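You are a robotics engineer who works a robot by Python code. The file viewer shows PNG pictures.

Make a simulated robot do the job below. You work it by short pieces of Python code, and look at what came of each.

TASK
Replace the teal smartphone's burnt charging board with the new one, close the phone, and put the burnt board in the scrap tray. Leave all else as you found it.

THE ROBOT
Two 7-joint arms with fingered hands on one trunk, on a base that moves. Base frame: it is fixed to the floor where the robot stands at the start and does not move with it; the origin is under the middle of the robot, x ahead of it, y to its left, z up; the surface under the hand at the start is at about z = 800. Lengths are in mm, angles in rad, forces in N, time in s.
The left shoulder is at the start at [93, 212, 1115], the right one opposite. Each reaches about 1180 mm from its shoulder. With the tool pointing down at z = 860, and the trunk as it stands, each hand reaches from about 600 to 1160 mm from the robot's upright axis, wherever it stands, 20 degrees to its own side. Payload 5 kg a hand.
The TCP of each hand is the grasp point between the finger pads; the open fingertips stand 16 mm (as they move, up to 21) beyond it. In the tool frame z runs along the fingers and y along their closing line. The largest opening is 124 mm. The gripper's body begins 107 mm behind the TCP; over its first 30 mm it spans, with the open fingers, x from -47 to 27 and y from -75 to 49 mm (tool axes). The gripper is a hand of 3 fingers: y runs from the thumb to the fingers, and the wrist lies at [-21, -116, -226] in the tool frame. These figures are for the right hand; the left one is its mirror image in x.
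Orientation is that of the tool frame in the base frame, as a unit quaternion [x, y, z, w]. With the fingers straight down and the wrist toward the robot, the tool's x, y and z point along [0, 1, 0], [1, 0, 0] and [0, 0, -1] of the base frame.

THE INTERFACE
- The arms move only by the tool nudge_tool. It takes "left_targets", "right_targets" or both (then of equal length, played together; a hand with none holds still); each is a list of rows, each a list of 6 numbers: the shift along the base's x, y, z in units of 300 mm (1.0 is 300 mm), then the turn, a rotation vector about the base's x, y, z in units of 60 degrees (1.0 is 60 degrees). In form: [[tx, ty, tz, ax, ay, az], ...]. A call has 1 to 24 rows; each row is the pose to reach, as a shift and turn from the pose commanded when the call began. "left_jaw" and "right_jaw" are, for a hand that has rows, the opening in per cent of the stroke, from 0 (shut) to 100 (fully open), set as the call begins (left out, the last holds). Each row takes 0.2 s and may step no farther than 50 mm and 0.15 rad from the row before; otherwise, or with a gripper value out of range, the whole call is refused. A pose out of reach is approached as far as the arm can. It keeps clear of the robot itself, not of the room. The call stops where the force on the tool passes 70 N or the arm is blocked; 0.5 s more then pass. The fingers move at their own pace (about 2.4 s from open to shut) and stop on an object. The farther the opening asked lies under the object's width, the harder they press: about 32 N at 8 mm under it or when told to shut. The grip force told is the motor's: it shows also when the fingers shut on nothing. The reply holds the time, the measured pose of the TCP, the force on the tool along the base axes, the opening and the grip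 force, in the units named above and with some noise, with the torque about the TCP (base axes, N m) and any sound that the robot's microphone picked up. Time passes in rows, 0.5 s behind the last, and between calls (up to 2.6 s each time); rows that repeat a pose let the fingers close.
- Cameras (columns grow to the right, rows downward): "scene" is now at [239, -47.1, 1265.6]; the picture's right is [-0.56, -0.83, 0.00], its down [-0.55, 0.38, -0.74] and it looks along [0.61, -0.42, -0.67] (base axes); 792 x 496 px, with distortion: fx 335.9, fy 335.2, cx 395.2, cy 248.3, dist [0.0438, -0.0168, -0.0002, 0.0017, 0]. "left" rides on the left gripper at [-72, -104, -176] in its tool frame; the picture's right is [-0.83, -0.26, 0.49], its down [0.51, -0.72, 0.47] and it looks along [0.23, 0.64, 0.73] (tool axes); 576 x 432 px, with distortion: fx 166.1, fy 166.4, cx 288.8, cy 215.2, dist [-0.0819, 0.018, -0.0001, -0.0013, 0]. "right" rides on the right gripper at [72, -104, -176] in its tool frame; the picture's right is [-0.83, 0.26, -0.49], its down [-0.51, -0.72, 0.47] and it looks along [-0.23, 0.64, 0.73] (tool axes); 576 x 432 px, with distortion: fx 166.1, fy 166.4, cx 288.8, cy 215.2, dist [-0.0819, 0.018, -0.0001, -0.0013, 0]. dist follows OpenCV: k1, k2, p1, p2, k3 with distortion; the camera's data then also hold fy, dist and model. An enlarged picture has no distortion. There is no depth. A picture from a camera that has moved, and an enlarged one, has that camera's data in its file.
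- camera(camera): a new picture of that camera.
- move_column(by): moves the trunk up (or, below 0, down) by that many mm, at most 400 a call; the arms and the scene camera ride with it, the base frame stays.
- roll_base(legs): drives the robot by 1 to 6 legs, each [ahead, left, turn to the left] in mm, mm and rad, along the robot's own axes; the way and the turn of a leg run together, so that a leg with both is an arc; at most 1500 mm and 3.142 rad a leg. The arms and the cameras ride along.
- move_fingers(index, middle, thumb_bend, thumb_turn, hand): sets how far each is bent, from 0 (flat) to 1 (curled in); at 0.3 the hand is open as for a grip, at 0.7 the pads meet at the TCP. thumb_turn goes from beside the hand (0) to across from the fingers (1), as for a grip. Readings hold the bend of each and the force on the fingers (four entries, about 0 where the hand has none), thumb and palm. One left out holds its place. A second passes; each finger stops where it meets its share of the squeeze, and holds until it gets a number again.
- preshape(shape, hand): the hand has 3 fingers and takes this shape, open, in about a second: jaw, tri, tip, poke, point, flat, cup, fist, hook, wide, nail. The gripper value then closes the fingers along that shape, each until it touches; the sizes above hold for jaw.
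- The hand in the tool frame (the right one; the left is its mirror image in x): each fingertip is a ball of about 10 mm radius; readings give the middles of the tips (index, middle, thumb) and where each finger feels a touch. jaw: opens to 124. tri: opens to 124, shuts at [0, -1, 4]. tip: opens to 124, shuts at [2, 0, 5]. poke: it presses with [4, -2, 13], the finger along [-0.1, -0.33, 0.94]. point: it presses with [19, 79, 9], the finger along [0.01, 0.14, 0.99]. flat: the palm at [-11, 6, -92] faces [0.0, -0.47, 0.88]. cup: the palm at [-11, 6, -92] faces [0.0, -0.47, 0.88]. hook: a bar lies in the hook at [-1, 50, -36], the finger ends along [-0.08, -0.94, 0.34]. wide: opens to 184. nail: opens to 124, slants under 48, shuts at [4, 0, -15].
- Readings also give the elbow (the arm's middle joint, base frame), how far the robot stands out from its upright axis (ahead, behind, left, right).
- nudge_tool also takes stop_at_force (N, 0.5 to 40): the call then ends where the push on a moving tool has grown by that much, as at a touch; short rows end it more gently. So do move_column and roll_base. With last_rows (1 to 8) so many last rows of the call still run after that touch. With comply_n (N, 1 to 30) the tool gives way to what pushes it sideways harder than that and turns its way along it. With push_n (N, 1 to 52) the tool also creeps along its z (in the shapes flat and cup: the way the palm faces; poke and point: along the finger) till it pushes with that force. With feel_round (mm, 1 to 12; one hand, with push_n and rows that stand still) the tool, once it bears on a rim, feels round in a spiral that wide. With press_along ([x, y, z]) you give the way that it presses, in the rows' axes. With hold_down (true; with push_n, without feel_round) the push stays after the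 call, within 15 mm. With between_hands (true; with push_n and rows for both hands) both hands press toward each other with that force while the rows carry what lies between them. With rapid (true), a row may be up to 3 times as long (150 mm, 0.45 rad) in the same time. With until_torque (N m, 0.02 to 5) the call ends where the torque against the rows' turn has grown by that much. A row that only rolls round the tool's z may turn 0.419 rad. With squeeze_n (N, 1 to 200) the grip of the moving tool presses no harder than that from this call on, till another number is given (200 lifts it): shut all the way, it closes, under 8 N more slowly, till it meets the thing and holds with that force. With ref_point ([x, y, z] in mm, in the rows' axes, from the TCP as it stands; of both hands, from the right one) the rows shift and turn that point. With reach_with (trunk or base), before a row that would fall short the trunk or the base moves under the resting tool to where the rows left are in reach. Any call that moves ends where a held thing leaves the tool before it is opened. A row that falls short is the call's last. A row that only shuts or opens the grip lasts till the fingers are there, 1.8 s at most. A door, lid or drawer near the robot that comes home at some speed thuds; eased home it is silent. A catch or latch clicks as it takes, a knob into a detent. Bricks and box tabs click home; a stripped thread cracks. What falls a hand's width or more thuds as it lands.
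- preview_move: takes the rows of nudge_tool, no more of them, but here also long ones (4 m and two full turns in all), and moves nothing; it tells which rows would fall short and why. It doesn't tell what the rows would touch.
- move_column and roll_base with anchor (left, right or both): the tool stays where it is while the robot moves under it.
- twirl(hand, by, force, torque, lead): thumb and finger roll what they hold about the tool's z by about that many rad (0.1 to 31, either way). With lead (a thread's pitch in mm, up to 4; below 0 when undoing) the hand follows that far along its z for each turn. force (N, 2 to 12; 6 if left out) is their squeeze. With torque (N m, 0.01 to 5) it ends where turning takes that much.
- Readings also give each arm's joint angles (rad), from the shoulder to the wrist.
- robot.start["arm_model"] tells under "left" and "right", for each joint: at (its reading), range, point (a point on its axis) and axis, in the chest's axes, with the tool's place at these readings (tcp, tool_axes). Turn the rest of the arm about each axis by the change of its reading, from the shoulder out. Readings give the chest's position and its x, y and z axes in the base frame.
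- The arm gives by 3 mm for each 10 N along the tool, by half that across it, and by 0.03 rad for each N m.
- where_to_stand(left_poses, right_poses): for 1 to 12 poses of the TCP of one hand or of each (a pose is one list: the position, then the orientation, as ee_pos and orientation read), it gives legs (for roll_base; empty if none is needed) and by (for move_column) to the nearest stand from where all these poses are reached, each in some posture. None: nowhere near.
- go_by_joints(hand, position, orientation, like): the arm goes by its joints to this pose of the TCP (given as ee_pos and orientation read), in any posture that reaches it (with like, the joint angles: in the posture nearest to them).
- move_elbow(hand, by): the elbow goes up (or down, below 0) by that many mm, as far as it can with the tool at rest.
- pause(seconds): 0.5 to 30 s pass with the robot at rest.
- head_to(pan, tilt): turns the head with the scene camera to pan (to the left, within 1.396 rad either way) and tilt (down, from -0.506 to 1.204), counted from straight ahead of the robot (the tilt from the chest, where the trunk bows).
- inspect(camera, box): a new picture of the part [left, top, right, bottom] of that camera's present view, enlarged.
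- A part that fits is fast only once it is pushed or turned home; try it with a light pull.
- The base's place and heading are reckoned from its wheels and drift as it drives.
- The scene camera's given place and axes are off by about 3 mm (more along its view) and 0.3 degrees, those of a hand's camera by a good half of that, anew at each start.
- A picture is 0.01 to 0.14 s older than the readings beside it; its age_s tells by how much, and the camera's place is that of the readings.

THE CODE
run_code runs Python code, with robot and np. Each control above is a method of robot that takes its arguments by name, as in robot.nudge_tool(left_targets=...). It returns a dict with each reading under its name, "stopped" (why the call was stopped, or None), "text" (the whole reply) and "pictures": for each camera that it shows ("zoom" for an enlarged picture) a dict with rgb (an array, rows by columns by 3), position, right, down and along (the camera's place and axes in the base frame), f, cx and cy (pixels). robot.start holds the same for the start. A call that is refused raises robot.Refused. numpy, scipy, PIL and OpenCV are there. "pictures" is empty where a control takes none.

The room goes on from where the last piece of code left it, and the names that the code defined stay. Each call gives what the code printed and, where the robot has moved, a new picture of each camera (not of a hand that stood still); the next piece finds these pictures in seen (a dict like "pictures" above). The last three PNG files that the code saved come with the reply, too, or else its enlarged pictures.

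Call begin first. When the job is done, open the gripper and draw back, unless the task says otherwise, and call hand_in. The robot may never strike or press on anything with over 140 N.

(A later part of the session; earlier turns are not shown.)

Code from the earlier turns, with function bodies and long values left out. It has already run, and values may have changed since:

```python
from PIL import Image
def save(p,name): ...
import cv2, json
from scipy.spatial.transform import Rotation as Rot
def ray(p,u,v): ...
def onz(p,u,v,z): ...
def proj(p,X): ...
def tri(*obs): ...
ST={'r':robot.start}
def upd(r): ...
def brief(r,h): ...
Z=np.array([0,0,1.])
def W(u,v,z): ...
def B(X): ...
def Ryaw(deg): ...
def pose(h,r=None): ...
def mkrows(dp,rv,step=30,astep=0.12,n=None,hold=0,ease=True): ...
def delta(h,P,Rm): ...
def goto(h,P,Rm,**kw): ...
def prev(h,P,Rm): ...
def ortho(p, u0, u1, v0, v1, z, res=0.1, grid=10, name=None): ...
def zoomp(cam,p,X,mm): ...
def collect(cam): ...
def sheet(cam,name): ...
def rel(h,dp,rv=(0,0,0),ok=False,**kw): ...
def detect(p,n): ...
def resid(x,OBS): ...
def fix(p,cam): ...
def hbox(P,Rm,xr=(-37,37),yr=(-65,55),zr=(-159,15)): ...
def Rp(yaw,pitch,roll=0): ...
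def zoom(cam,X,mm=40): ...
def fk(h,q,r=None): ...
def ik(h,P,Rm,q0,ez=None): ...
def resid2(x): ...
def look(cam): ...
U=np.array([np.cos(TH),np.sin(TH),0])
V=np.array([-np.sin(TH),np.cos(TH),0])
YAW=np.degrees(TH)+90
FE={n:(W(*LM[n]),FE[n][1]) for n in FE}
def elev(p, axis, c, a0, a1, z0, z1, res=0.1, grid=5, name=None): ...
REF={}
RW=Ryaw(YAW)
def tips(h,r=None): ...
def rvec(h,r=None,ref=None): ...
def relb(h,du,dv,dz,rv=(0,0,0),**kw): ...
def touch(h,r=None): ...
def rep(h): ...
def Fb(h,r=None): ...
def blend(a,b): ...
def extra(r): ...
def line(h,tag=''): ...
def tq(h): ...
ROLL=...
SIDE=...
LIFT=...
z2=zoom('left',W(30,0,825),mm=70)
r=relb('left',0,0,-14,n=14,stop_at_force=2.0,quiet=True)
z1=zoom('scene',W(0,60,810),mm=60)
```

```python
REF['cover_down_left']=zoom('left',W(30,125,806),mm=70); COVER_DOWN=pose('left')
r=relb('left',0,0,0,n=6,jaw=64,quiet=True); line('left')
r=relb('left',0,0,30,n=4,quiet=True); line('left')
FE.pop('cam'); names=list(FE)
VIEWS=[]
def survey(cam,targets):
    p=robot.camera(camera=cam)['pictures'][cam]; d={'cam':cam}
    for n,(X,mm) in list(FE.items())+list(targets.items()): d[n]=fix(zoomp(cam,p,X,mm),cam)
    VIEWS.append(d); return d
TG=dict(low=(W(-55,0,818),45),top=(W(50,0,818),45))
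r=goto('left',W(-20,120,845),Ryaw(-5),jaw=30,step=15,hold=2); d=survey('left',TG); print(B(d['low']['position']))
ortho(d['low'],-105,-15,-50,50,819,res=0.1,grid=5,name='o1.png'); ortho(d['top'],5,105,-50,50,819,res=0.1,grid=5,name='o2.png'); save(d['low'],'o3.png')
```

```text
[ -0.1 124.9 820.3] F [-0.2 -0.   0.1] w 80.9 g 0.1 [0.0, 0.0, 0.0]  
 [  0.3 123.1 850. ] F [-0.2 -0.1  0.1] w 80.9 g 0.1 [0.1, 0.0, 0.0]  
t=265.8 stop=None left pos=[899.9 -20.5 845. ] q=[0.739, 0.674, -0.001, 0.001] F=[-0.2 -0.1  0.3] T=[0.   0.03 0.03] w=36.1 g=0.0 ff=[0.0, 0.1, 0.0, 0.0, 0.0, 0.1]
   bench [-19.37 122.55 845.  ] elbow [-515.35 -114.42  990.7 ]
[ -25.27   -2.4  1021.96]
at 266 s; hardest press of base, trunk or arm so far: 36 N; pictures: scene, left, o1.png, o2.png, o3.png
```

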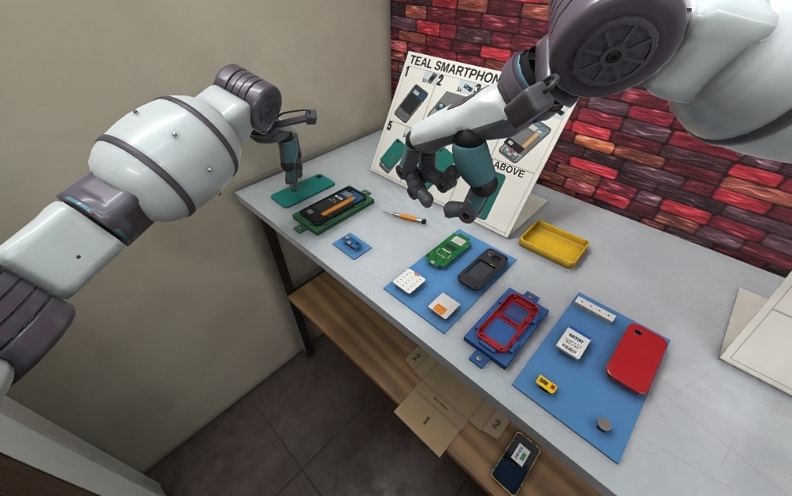

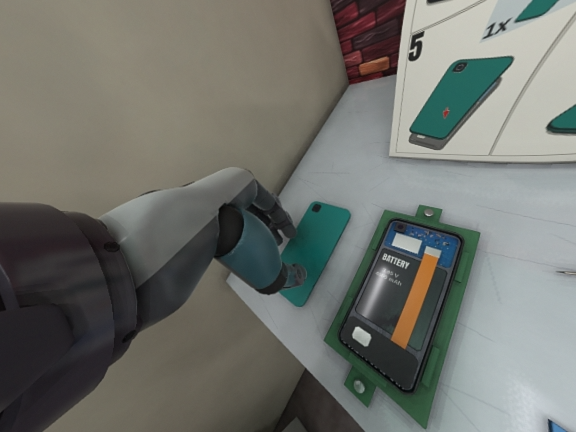

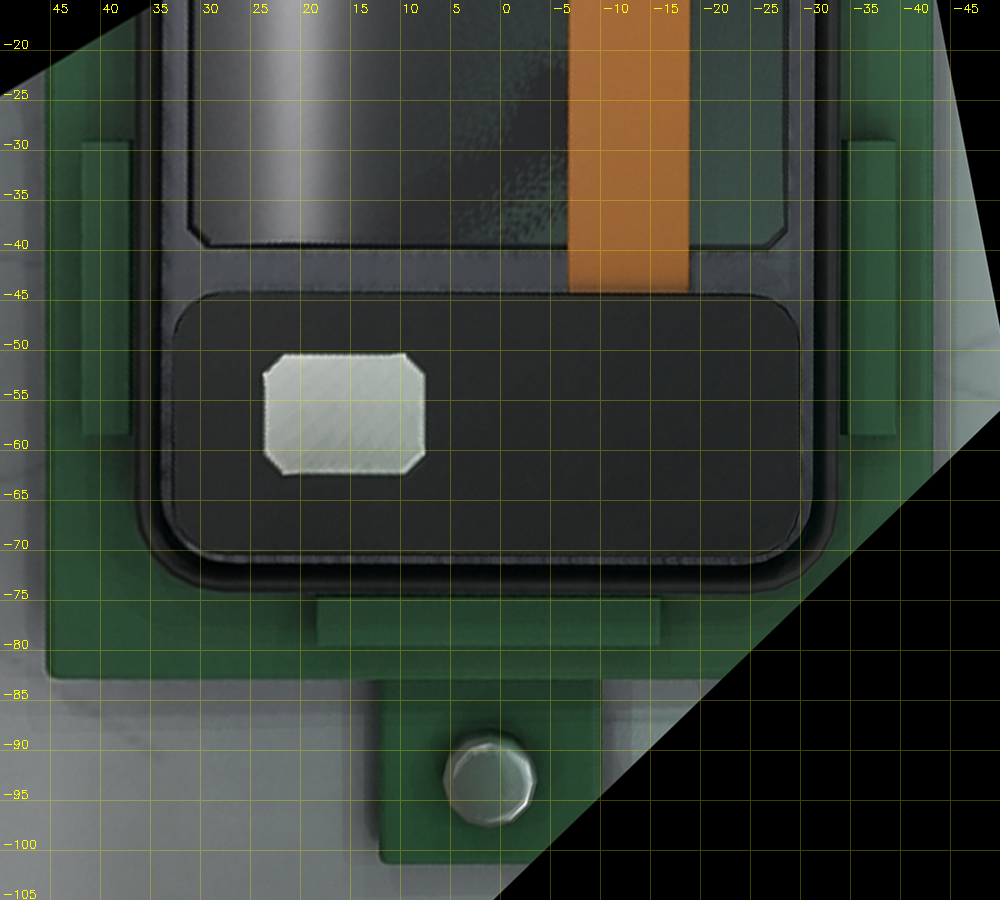

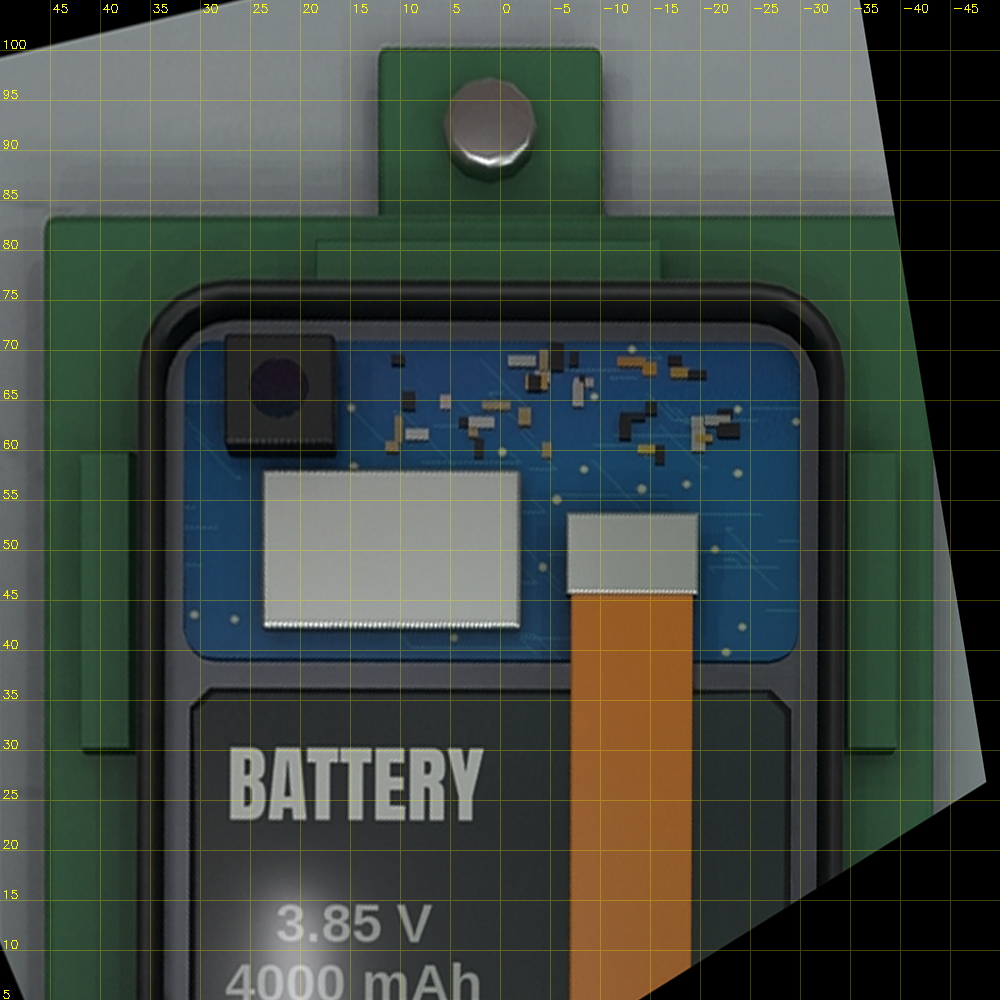

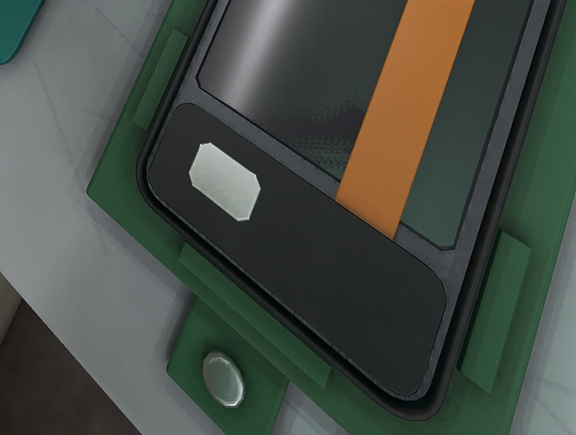

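```python
r=goto('left',W(-120,110,880),Ryaw(-15),jaw=0,squeeze_n=5,step=20)
r=goto('left',W(-215,110,860),Ryaw(-15),step=20)
r=goto('left',W(-215,110,745),Ryaw(-15),step=15,hold=2); d=survey('left',TG); print(B(d['low']['position']))
def bright(im,g=0.55): return (255*(im/255.)**g).astype(np.uint8)
Image.fromarray(bright(elev(d['low'],'u',-70.5,-50,50,805,840,res=0.08))).save('o1.png')
Image.fromarray(cv2.resize(bright(d['low']['rgb']),None,fx=2,fy=2,interpolation=cv2.INTER_CUBIC)).save('o2.png')
zs=zoom('scene',W(-30,0,818),mm=30)
Image.fromarray(cv2.resize(bright(zs['rgb'])[80:420,150:700],None,fx=2.2,fy=2.2,interpolation=cv2.INTER_CUBIC)).save('o3.png')
```

```text
t=267.4 stop=None left pos=[833.4  58.8 879.8] q=[0.793, 0.61, 0.001, 0.0] F=[ 0.2 -0.5  0. ] T=[ 0.   -0.03  0.01] w=0.0 g=0.0 ff=[0.0, 0.0, 0.1, 0.1, 0.0, 0.1]
   bench [-121.88  108.32  879.8 ] elbow [-624.08  -96.77  988.2 ]
t=268.9 stop=None left pos=[787.4 139.  858.9] q=[0.793, 0.609, -0.001, -0.001] F=[-0.3  0.5  0.5] T=[-0.02  0.02  0.04] w=0.0 g=5.0 ff=[0.0, 0.0, 0.0, 0.0, 0.1, 0.1]
   bench [-214.26  111.94  858.9 ] elbow [-711.56 -102.84  979.1 ]
t=270.9 stop=None left pos=[785.3 136.9 745.8] q=[0.793, 0.609, -0.002, -0.002] F=[-0.1  0.1 -0.5] T=[0.03 0.   0.04] w=0.0 g=5.1 ff=[0.0, 0.1, 0.1, 0.0, 0.0, 0.1]
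   bench [-213.6   109.04  745.8 ] elbow [-718.7  -118.55  935.1 ]
[-240.5   -13.27  924.96]
at 271 s; hardest press of base, trunk or arm so far: 36 N; pictures: scene, left, o1.png, o2.png, o3.png
```

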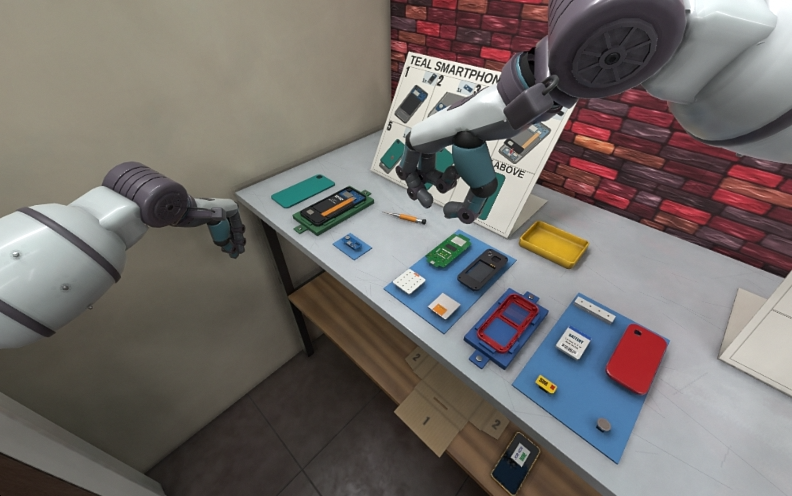

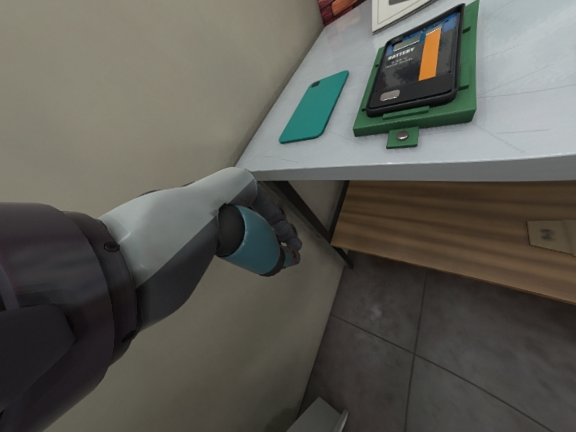

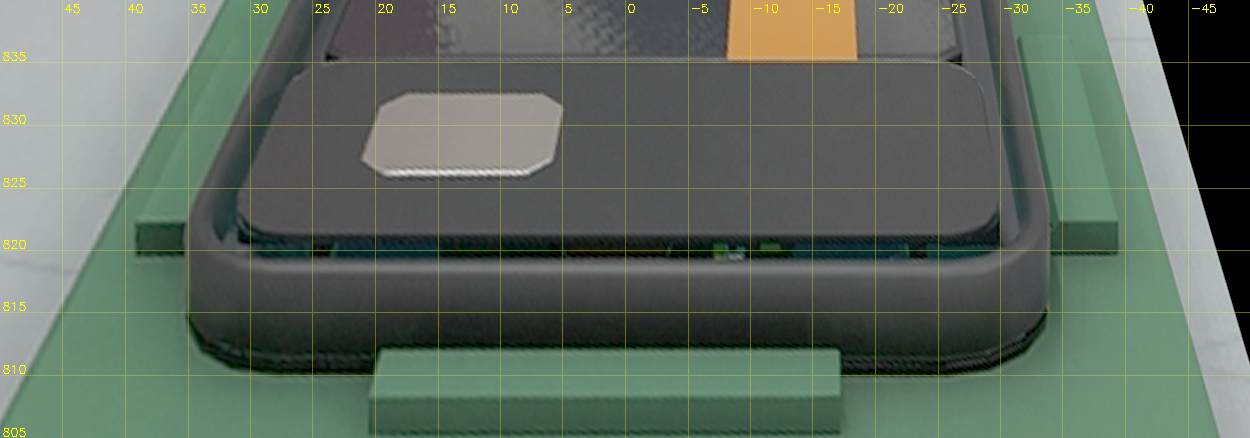

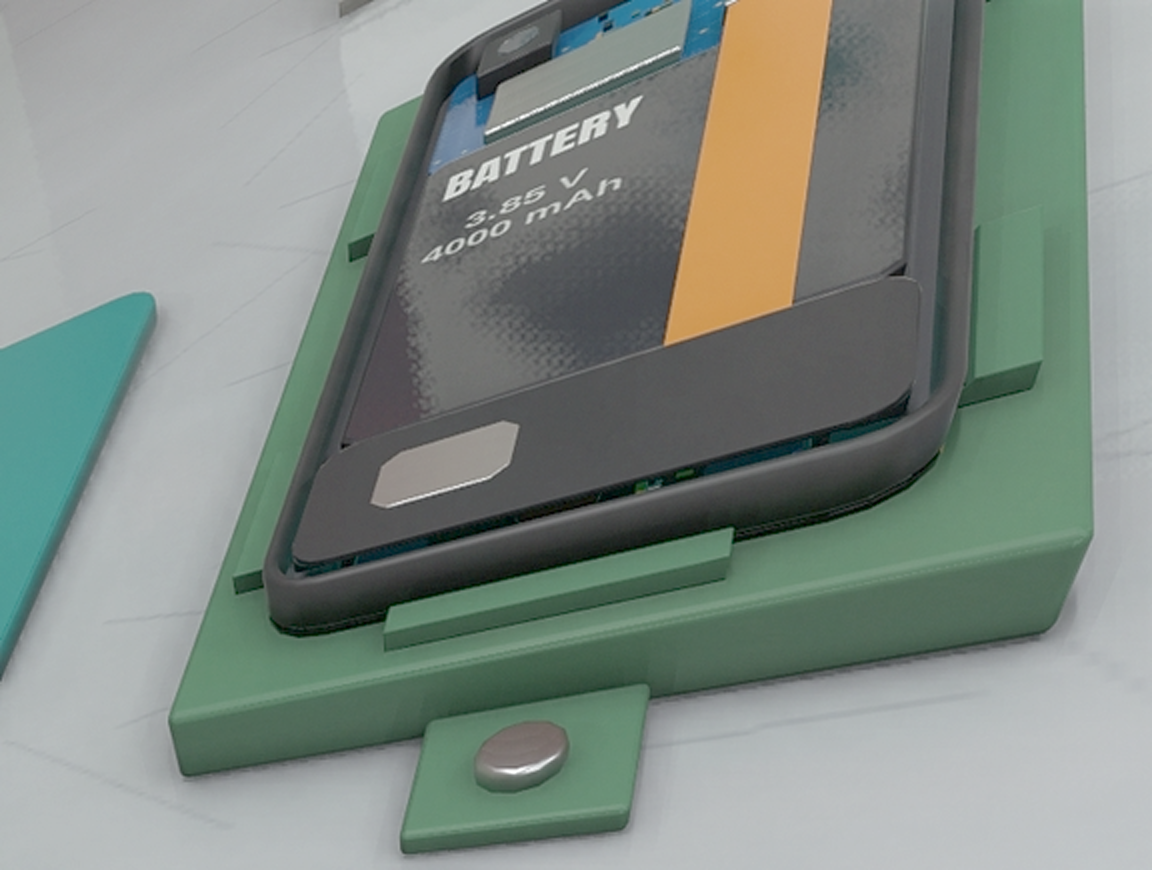

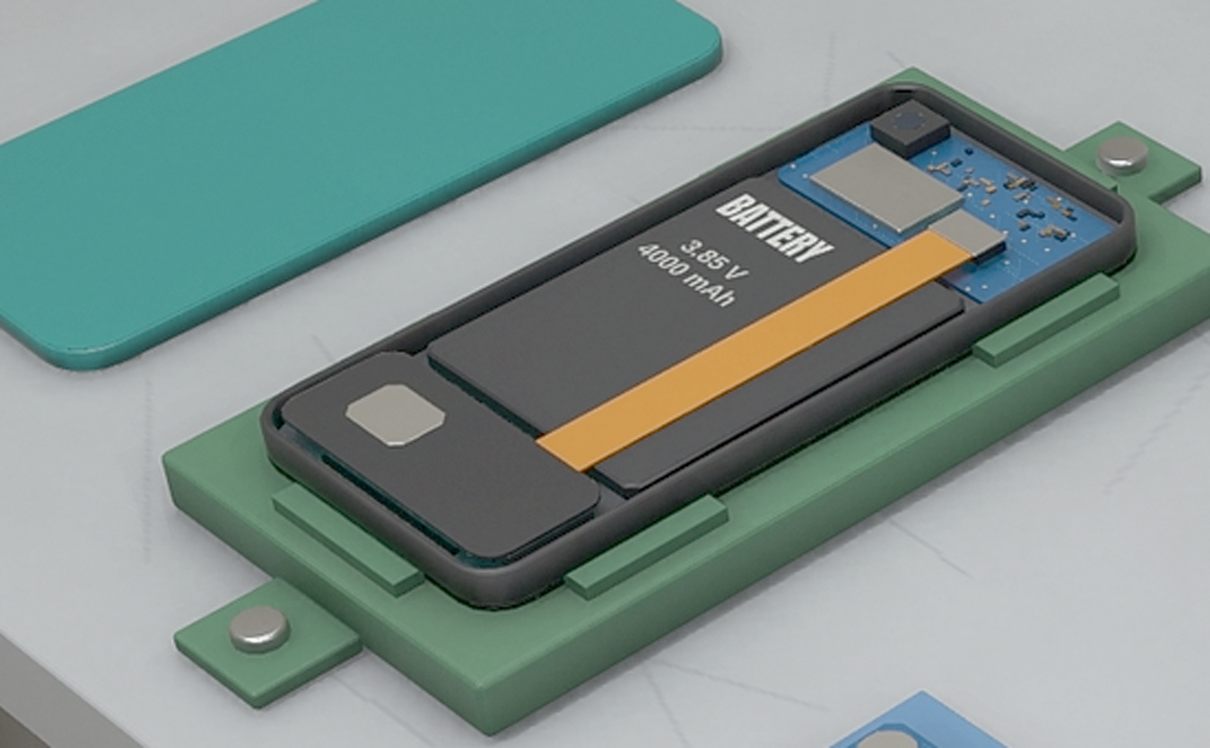

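```python
C=B(VIEWS[-1]['low']['position']); T=np.array([-105,5,862.]); dvec=T-C; dvec/=np.linalg.norm(dvec)
xt=-(dvec[0]*U+dvec[1]*V+dvec[2]*Z); yt=np.cross(Z,-xt); yt/=np.linalg.norm(yt); zt=np.cross(xt,yt); RP=np.array([xt,yt,zt]).T
print(rvec('right'),Rot.from_matrix(RP@RW.T).as_rotvec(degrees=True),zt)
r=goto('right',W(-60,-130,940),RW)
prev('right',W(*T),RP)
r=goto('right',W(-105,-20,900),RP,step=20)
r=goto('right',W(*T),RP,step=20,hold=2)
def toolview(p,h,x0=3,y=(-50,50),z=(-50,15),res=0.1,grid=5):
    P,Rm=pose(h); ys=np.arange(y[1],y[0],-res); zs=np.arange(z[0],z[1],res); yy,zz=np.meshgrid(ys,zs)
    X=P+x0*Rm[:,0]+yy[...,None]*Rm[:,1]+zz[...,None]*Rm[:,2]
    d=X-p['position']; cc=np.stack([d@p['right'],d@p['down'],d@p['along']],-1)
    im=bright(cv2.remap(p['rgb'],(p['cx']+p['f']*cc[...,0]/cc[...,2]).astype(np.float32),(p['cy']+p['f']*cc[...,1]/cc[...,2]).astype(np.float32),cv2.INTER_CUBIC),0.65)
    ov=im.copy()
    for a in np.arange(y[0],y[1],grid): cv2.line(ov,(int((y[1]-a)/res),0),(int((y[1]-a)/res),im.shape[0]),(255,255,0),1)
    for a in np.arange(z[0],z[1],grid): cv2.line(ov,(0,int((a-z[0])/res)),(im.shape[1],int((a-z[0])/res)),(255,255,0),1)
    im=cv2.addWeighted(im,0.8,ov,0.2,0)
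    for a in np.arange(y[0],y[1],grid): cv2.putText(im,f'{a:g}',(int((y[1]-a)/res)+2,12),0,0.4,(255,255,0),1)
    for a in np.arange(z[0],z[1],grid): cv2.putText(im,f'{a:g}',(2,int((a-z[0])/res)-2),0,0.4,(255,255,0),1)
    for t in ST['r'][h+'_fingertips']: cv2.circle(im,(int((y[1]-t[1])/res),int((t[2]-z[0])/res)),3,(255,0,0),-1)
    return im
for k,j in enumerate([32,16,5]):
    r=rel('right',[0,0,0],n=5,jaw=j,quiet=True); print(j,r['right_gripper_width'],r['right_fingertips'])
    z=zoom('left',W(*T)+RP@np.array([3,0,-12]),mm=45)
    Image.fromarray(toolview(z,'right',y=(-55,55),z=(-40,10))).save(f'o{k+1}.png')
```

```text
[-0.16  0.04  0.12] [20.04 14.52  7.56] [-0.27  0.32 -0.91]
t=273.0 stop=None right pos=[ 663.6 -119.3  939.6] q=[0.483, 0.876, -0.004, -0.003] F=[-0.6  0.4  0.2] T=[-0.01  0.01  0.05] w=19.1 g=0.1 ff=[0.0, 0.0, 0.0, 0.0, 0.0, 0.0]
   bench [ -61.15 -130.14  939.6 ] elbow [ 173.84 -634.92 1123.4 ]
every row is in reach
right fingertips at the last pose, as now bent (base frame): [[772.0, 1.0, 878.0], [775.0, -41.0, 909.0], [743.0, -27.0, 879.0]]
t=274.9 stop=None right pos=[735.  -23.3 899.6] q=[0.417, 0.883, 0.095, -0.193] F=[ 0.   0.2 -1.2] T=[0.05 0.05 0.02] w=19.1 g=0.1 ff=[0.0, 0.0, 0.0, 0.1, 0.1, 0.0]
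   bench [-104.57  -18.66  899.6 ] elbow [ 131.56 -547.41 1051.  ]
t=276.2 stop=None right pos=[754.9 -10.2 862.6] q=[0.415, 0.885, 0.092, -0.193] F=[-0.8  0.1 -0.1] T=[ 0.    0.   -0.02] w=19.1 g=0.1 ff=[0.0, 0.1, 0.0, 0.0, 0.1, 0.0]
   bench [-105.1     5.16  862.6 ] elbow [ 111.79 -529.82 1038.3 ]
32 39.5 [[3.8, 30.3, -15.1], [-12.9, -3.2, -57.1], [2.6, -30.3, -16.9]]
16 20.3 [[5.1, 19.8, -13.4], [-13.6, -3.9, -56.0], [2.8, -21.0, -16.9]]
5 6.1 [[5.4, 13.1, -14.4], [-13.1, -4.3, -57.2], [2.6, -13.7, -16.1]]
at 282 s; hardest press of base, trunk or arm so far: 36 N; pictures: scene, right, o1.png, o2.png, o3.png
```

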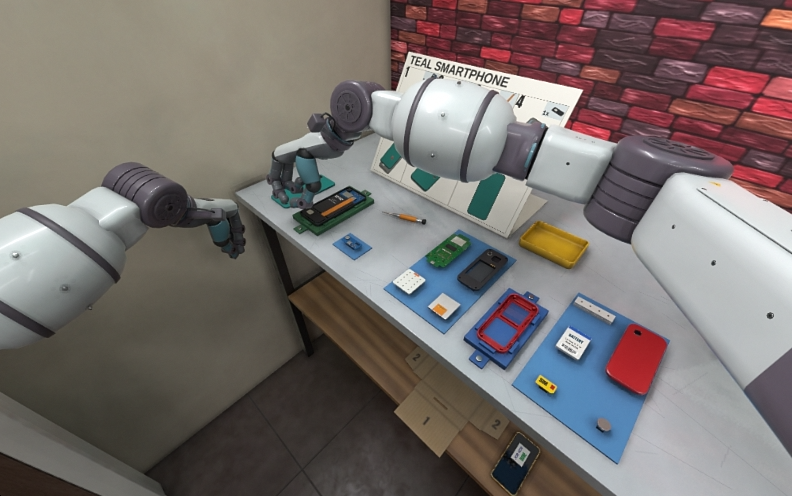

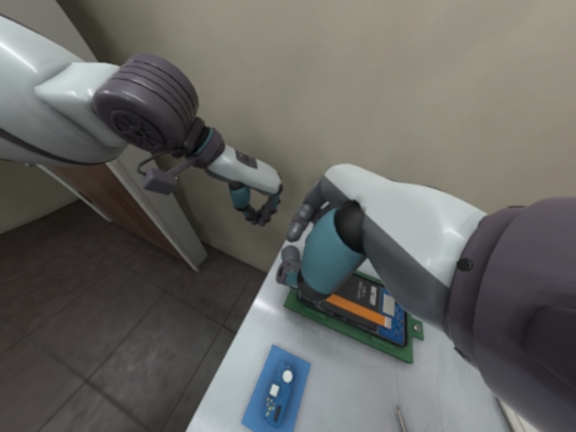

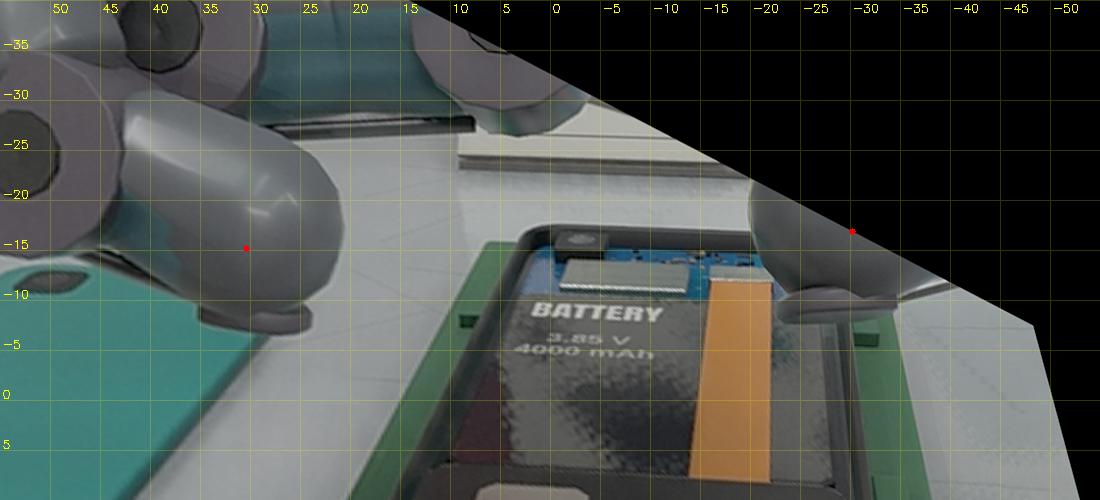

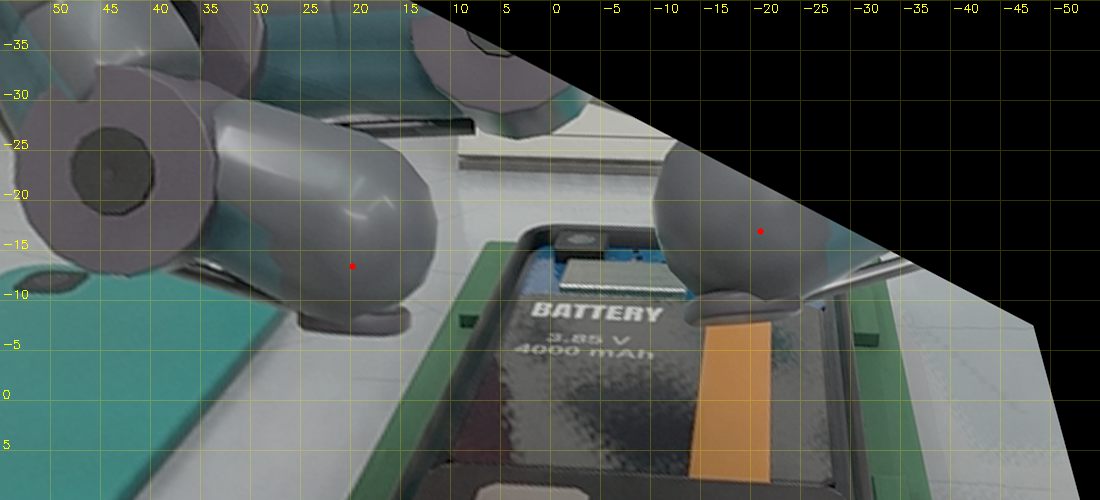

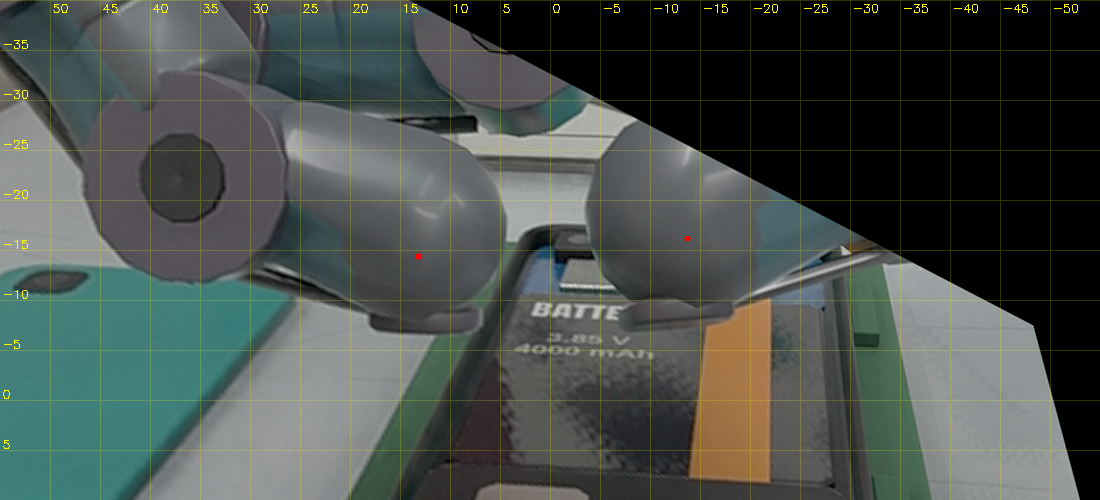

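```python
REF['spk_front']=VIEWS[-1]['low']
r=goto('right',W(-80,-60,930),RW,step=20)
r=goto('right',W(20,-130,880),RW,step=20)
r=goto('left',W(-215,90,890),Ryaw(-15),step=20)
r=upd(robot.preshape(shape='nail',hand='left'))
RU=Ryaw(YAW-90)
r=goto('left',W(-120,30,890),RU,step=20,jaw=21,squeeze_n=8)
r=goto('left',W(-58,7,845),RU,step=15,hold=3)
print(r['left_fingertips'],rvec('left',ref=RU))
z1=zoom('left',W(-58,3,825),mm=40); z2=zoom('right',W(-58,3,825),mm=40); z3=zoom('scene',W(-58,3,825),mm=40)
```

```text
t=283.2 stop=None right pos=[711.9 -66.3 929.6] q=[0.486, 0.874, -0.002, 0.003] F=[ 0.7 -0.9 -0.8] T=[-0.03  0.02  0.01] w=6.1 g=0.0 ff=[0.0, 0.0, 0.0, 0.0, 0.0, 0.0]
   bench [-80.41 -61.07 929.6 ] elbow [ 146.42 -570.41 1125.9 ]
t=285.1 stop=None right pos=[ 706.2 -188.7  879.7] q=[0.482, 0.876, 0.001, -0.001] F=[ 0.5 -0.3 -0.5] T=[0.   0.   0.01] w=6.1 g=0.1 ff=[0.0, 0.1, 0.0, 0.0, 0.0, 0.0]
   bench [  20.28 -130.91  879.7 ] elbow [ 180.83 -670.46 1103.6 ]
t=287.0 stop=None left pos=[767.3 128.2 890.6] q=[0.792, 0.61, 0.0, -0.001] F=[-0.4  0.   0.1] T=[0.01 0.02 0.  ] w=0.0 g=5.0 ff=[0.0, 0.1, 0.1, 0.0, 0.0, 0.0]
   bench [-215.79   89.17  890.6 ] elbow [-721.74 -102.13  988.6 ]
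t=290.0 stop=None left pos=[768.6  13.6 890. ] q=[0.961, 0.276, 0.004, 0.003] F=[ 0.3  0.3 -0.6] T=[-0.01  0.02 -0.01] w=31.3 g=0.0 ff=[0.0, 0.0, 0.1, 0.0, 0.0, 0.0]
   bench [-117.99   29.41  890.  ] elbow [-631.65  -96.99  985.7 ]
t=292.0 stop=None left pos=[782.7 -47.4 845.4] q=[0.961, 0.276, -0.002, 0.0] F=[-0.2 -0.1 -0.5] T=[0.02 0.03 0.  ] w=26.7 g=0.1 ff=[0.0, 0.1, 0.0, 0.1, 0.0, 0.0]
   bench [-58.82   8.96 845.4 ] elbow [-582.09 -109.99  969.  ]
[[-4.1, 23.3, -12.9], [13.4, -4.0, -56.4], [-3.4, -23.8, -15.6]] [-0.22  0.06 -0.03]
at 292 s; hardest press of base, trunk or arm so far: 36 N; pictures: scene, right, left, 448_zoom.png, 450_zoom.png, 452_zoom.png
```

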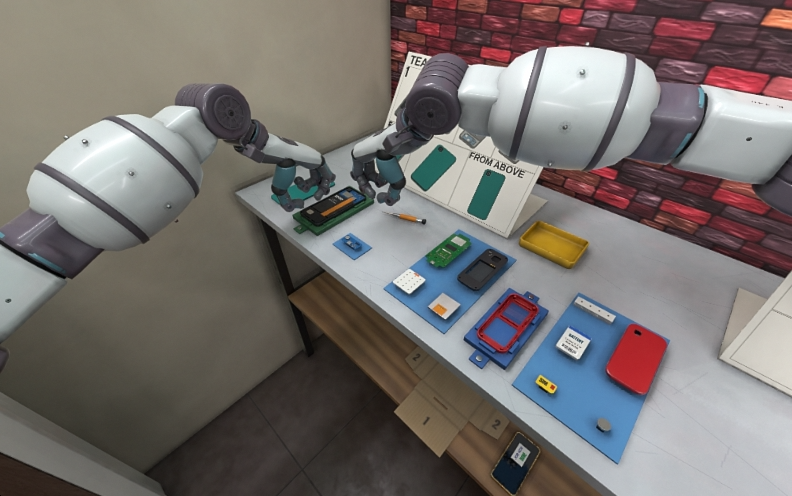

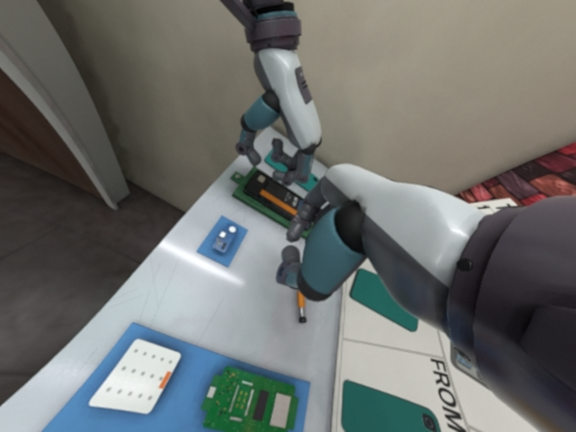

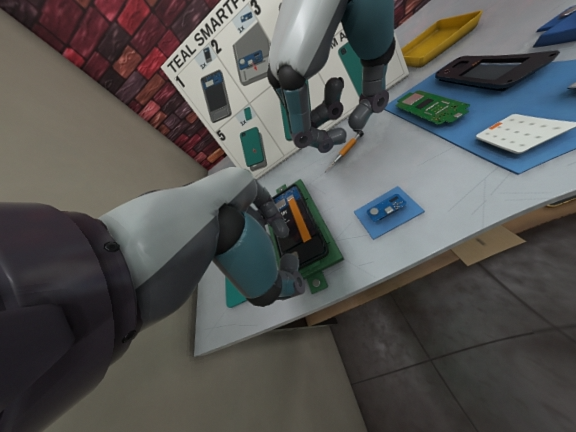

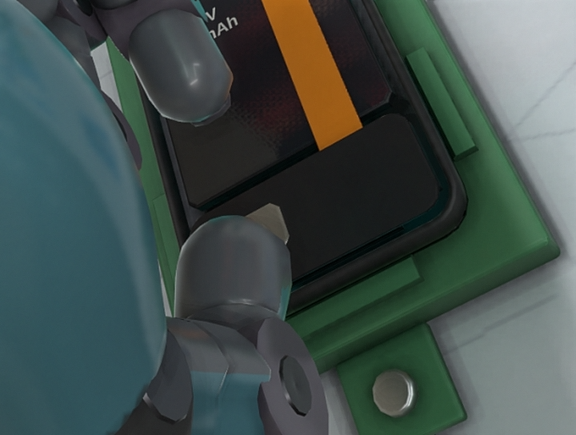

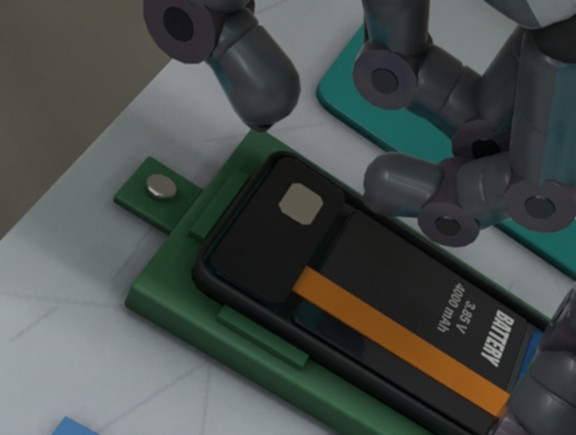

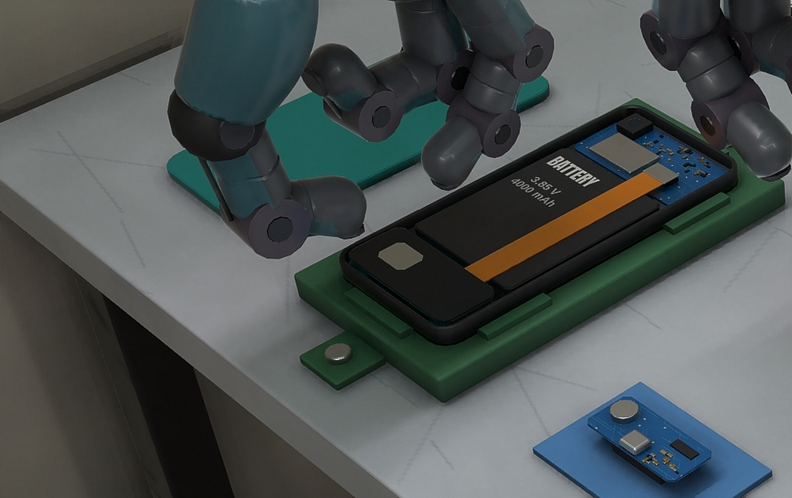

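```python
r=relb('left',0.5,-1.5,-24,n=5,hold=3,quiet=True); line('left'); print(tips('left'))
def big(p,X,mm,name=None,g=0.6,size=900):
    # virtual upright camera looking at X, field of +-mm
    o=p['position']; a=np.array(X)-o; D=np.linalg.norm(a); a/=D; rt=np.cross(a,Z); rt/=np.linalg.norm(rt); dn=np.cross(a,rt)
    h=int(size*0.7); xs=(np.arange(size)-size/2)*2*mm/size; ys=(np.arange(h)-h/2)*2*mm/size; xx,yy=np.meshgrid(xs,ys)
    d=D*a+xx[...,None]*rt+yy[...,None]*dn; cc=np.stack([d@p['right'],d@p['down'],d@p['along']],-1)
    im=bright(cv2.remap(p['rgb'],(p['cx']+p['f']*cc[...,0]/cc[...,2]).astype(np.float32),(p['cy']+p['f']*cc[...,1]/cc[...,2]).astype(np.float32),cv2.INTER_CUBIC),g)
    q=dict(position=o,right=rt,down=dn,along=a,f=D*size/(2*mm),cx=size/2,cy=h/2,rgb=np.ascontiguousarray(im))
    if name: Image.fromarray(im).save(name)
    return q
SOFF=np.array([0,8.,0])
def three(X,mm=35,cams=('left','right','scene'),**kw):
    out={}
    for i,c in enumerate(cams):
        Xc=np.array(X)-(SOFF[0]*U+SOFF[1]*V if c=='scene' else 0)
        z=zoom(c,Xc,mm=mm*1.15); out[c+'_raw']=z; out[c]=big(z,Xc,mm,name=f'o{i+1}.png',**kw)
    return out
T3=three(W(-58,0,822),40)
```

```text
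[-59.2   6.  819.5] F [-0.  -0.3  0. ] w 26.7 g 0.0 [0.0, 0.1, 0.0]  
[[-35.92   1.97 832.39]
 [-63.17  19.65 875.85]
 [-83.02   2.7  835.14]]
at 294 s; hardest press of base, trunk or arm so far: 36 N; pictures: scene, left, o1.png, o2.png, o3.png
```

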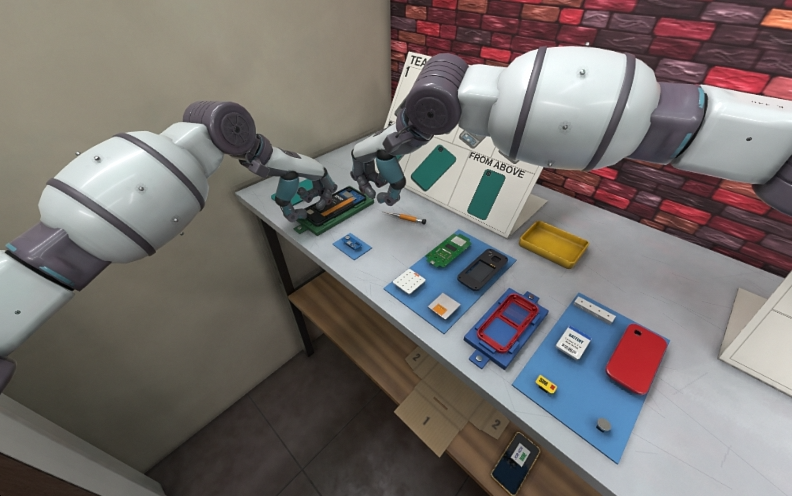

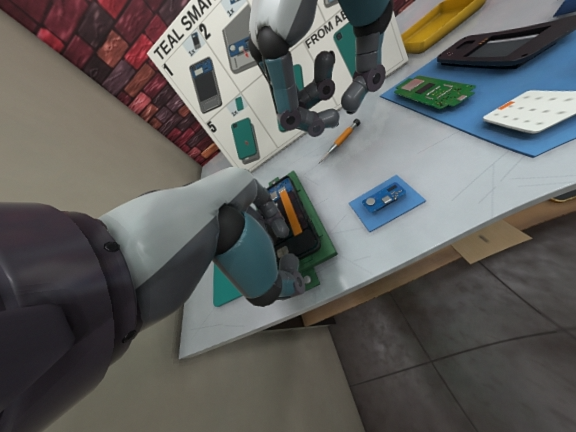

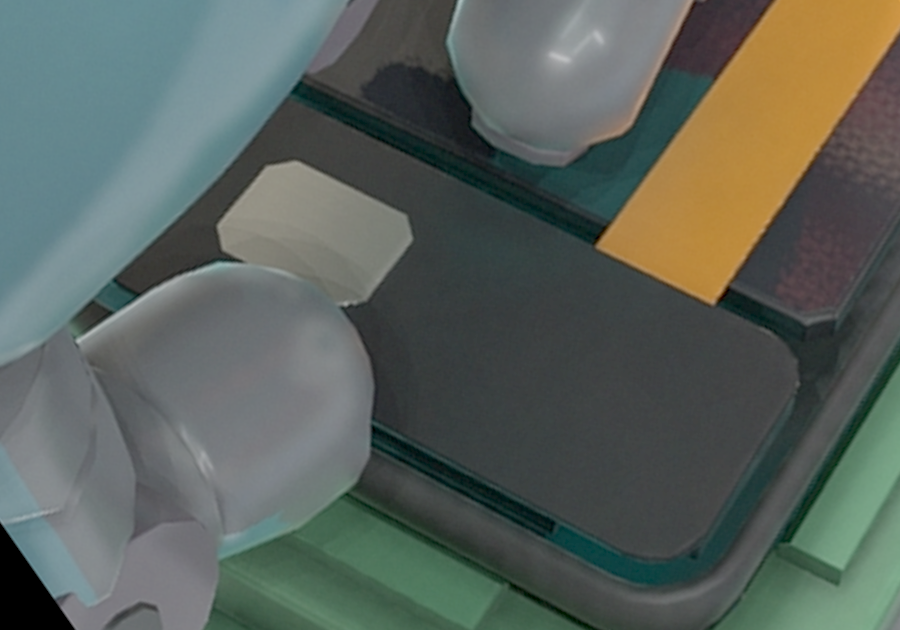

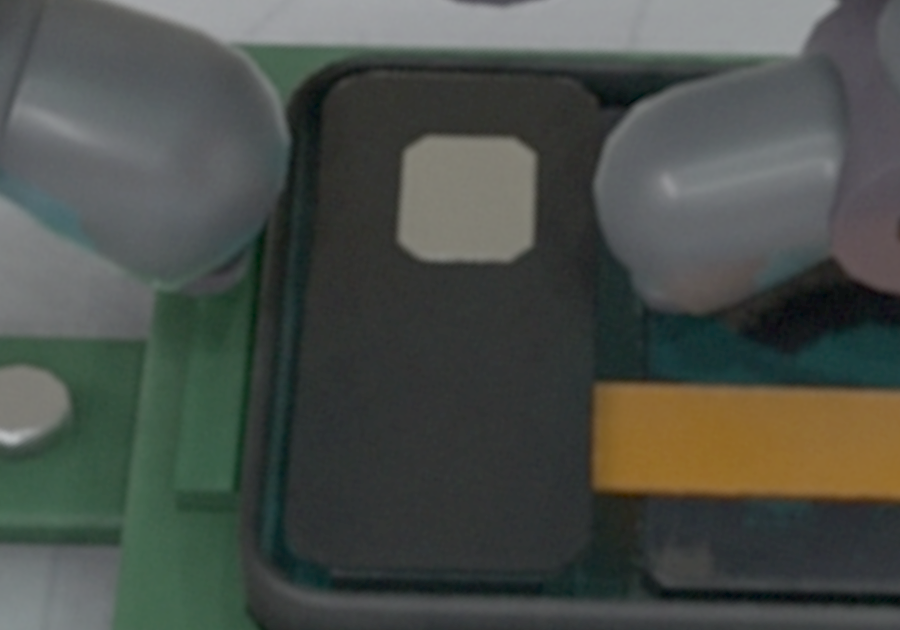

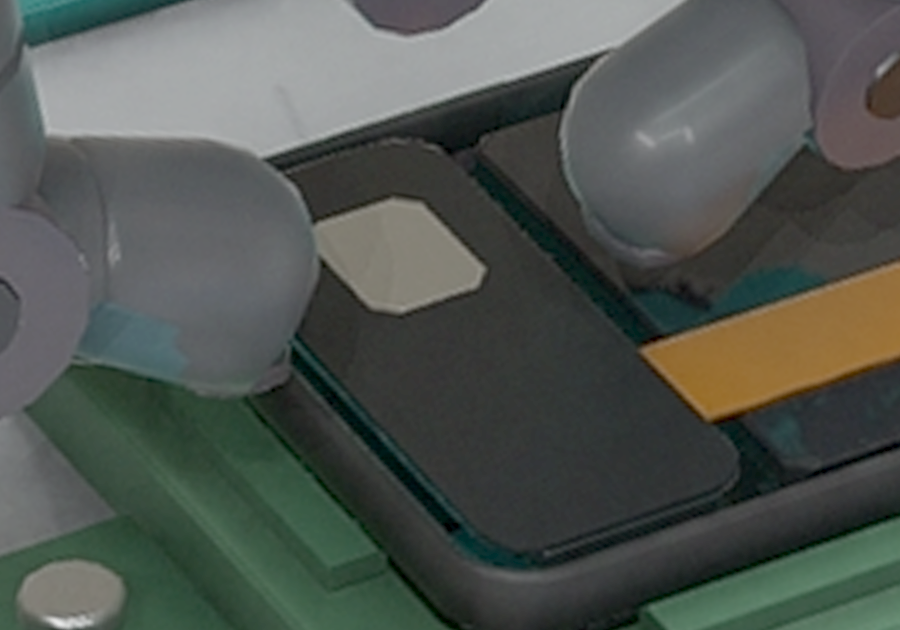

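```python
r=relb('left',2.3,0.5,0,n=2,hold=2,quiet=True); line('left')
r=relb('left',0,0,-8,n=16,stop_at_force=2.0,quiet=True); line('left'); print(r.get('left_touch'),r['left_fingertips'])
r=relb('left',0,0,-0.7,n=1,hold=3,quiet=True); line('left'); print(r.get('left_touch'),r['left_fingertips'])
T3=three(W(-58,0,822),40)
```

```text
[-58.1   5.6 820.2] F [ 0.3 -0.2  0.3] w 26.7 g 0.1 [0.1, 0.1, 0.0]  
 [-56.7   5.8 814.4] F [-0.4 -0.4 -0.1] w 26.7 g 0.0 [0.2, 0.0, 0.1]  stopped in row 16 (left hand): the force on the tool changed by as much as was asked; the 
None [[-4.1, 23.3, -12.9], [13.4, -4.0, -56.4], [-2.9, -24.6, -16.7]]
 [-56.6   5.8 814.1] F [0.4 0.  1.6] w 26.9 g 0.1 [1.4, 0.0, 0.5]  
[[-10.2, 18.4, -4.3], None, [3.2, -16.4, -5.8]] [[-4.1, 23.3, -12.9], [13.4, -4.0, -56.4], [-2.9, -24.6, -16.7]]
at 299 s; hardest press of base, trunk or arm so far: 36 N; pictures: scene, left, o1.png, o2.png, o3.png
```

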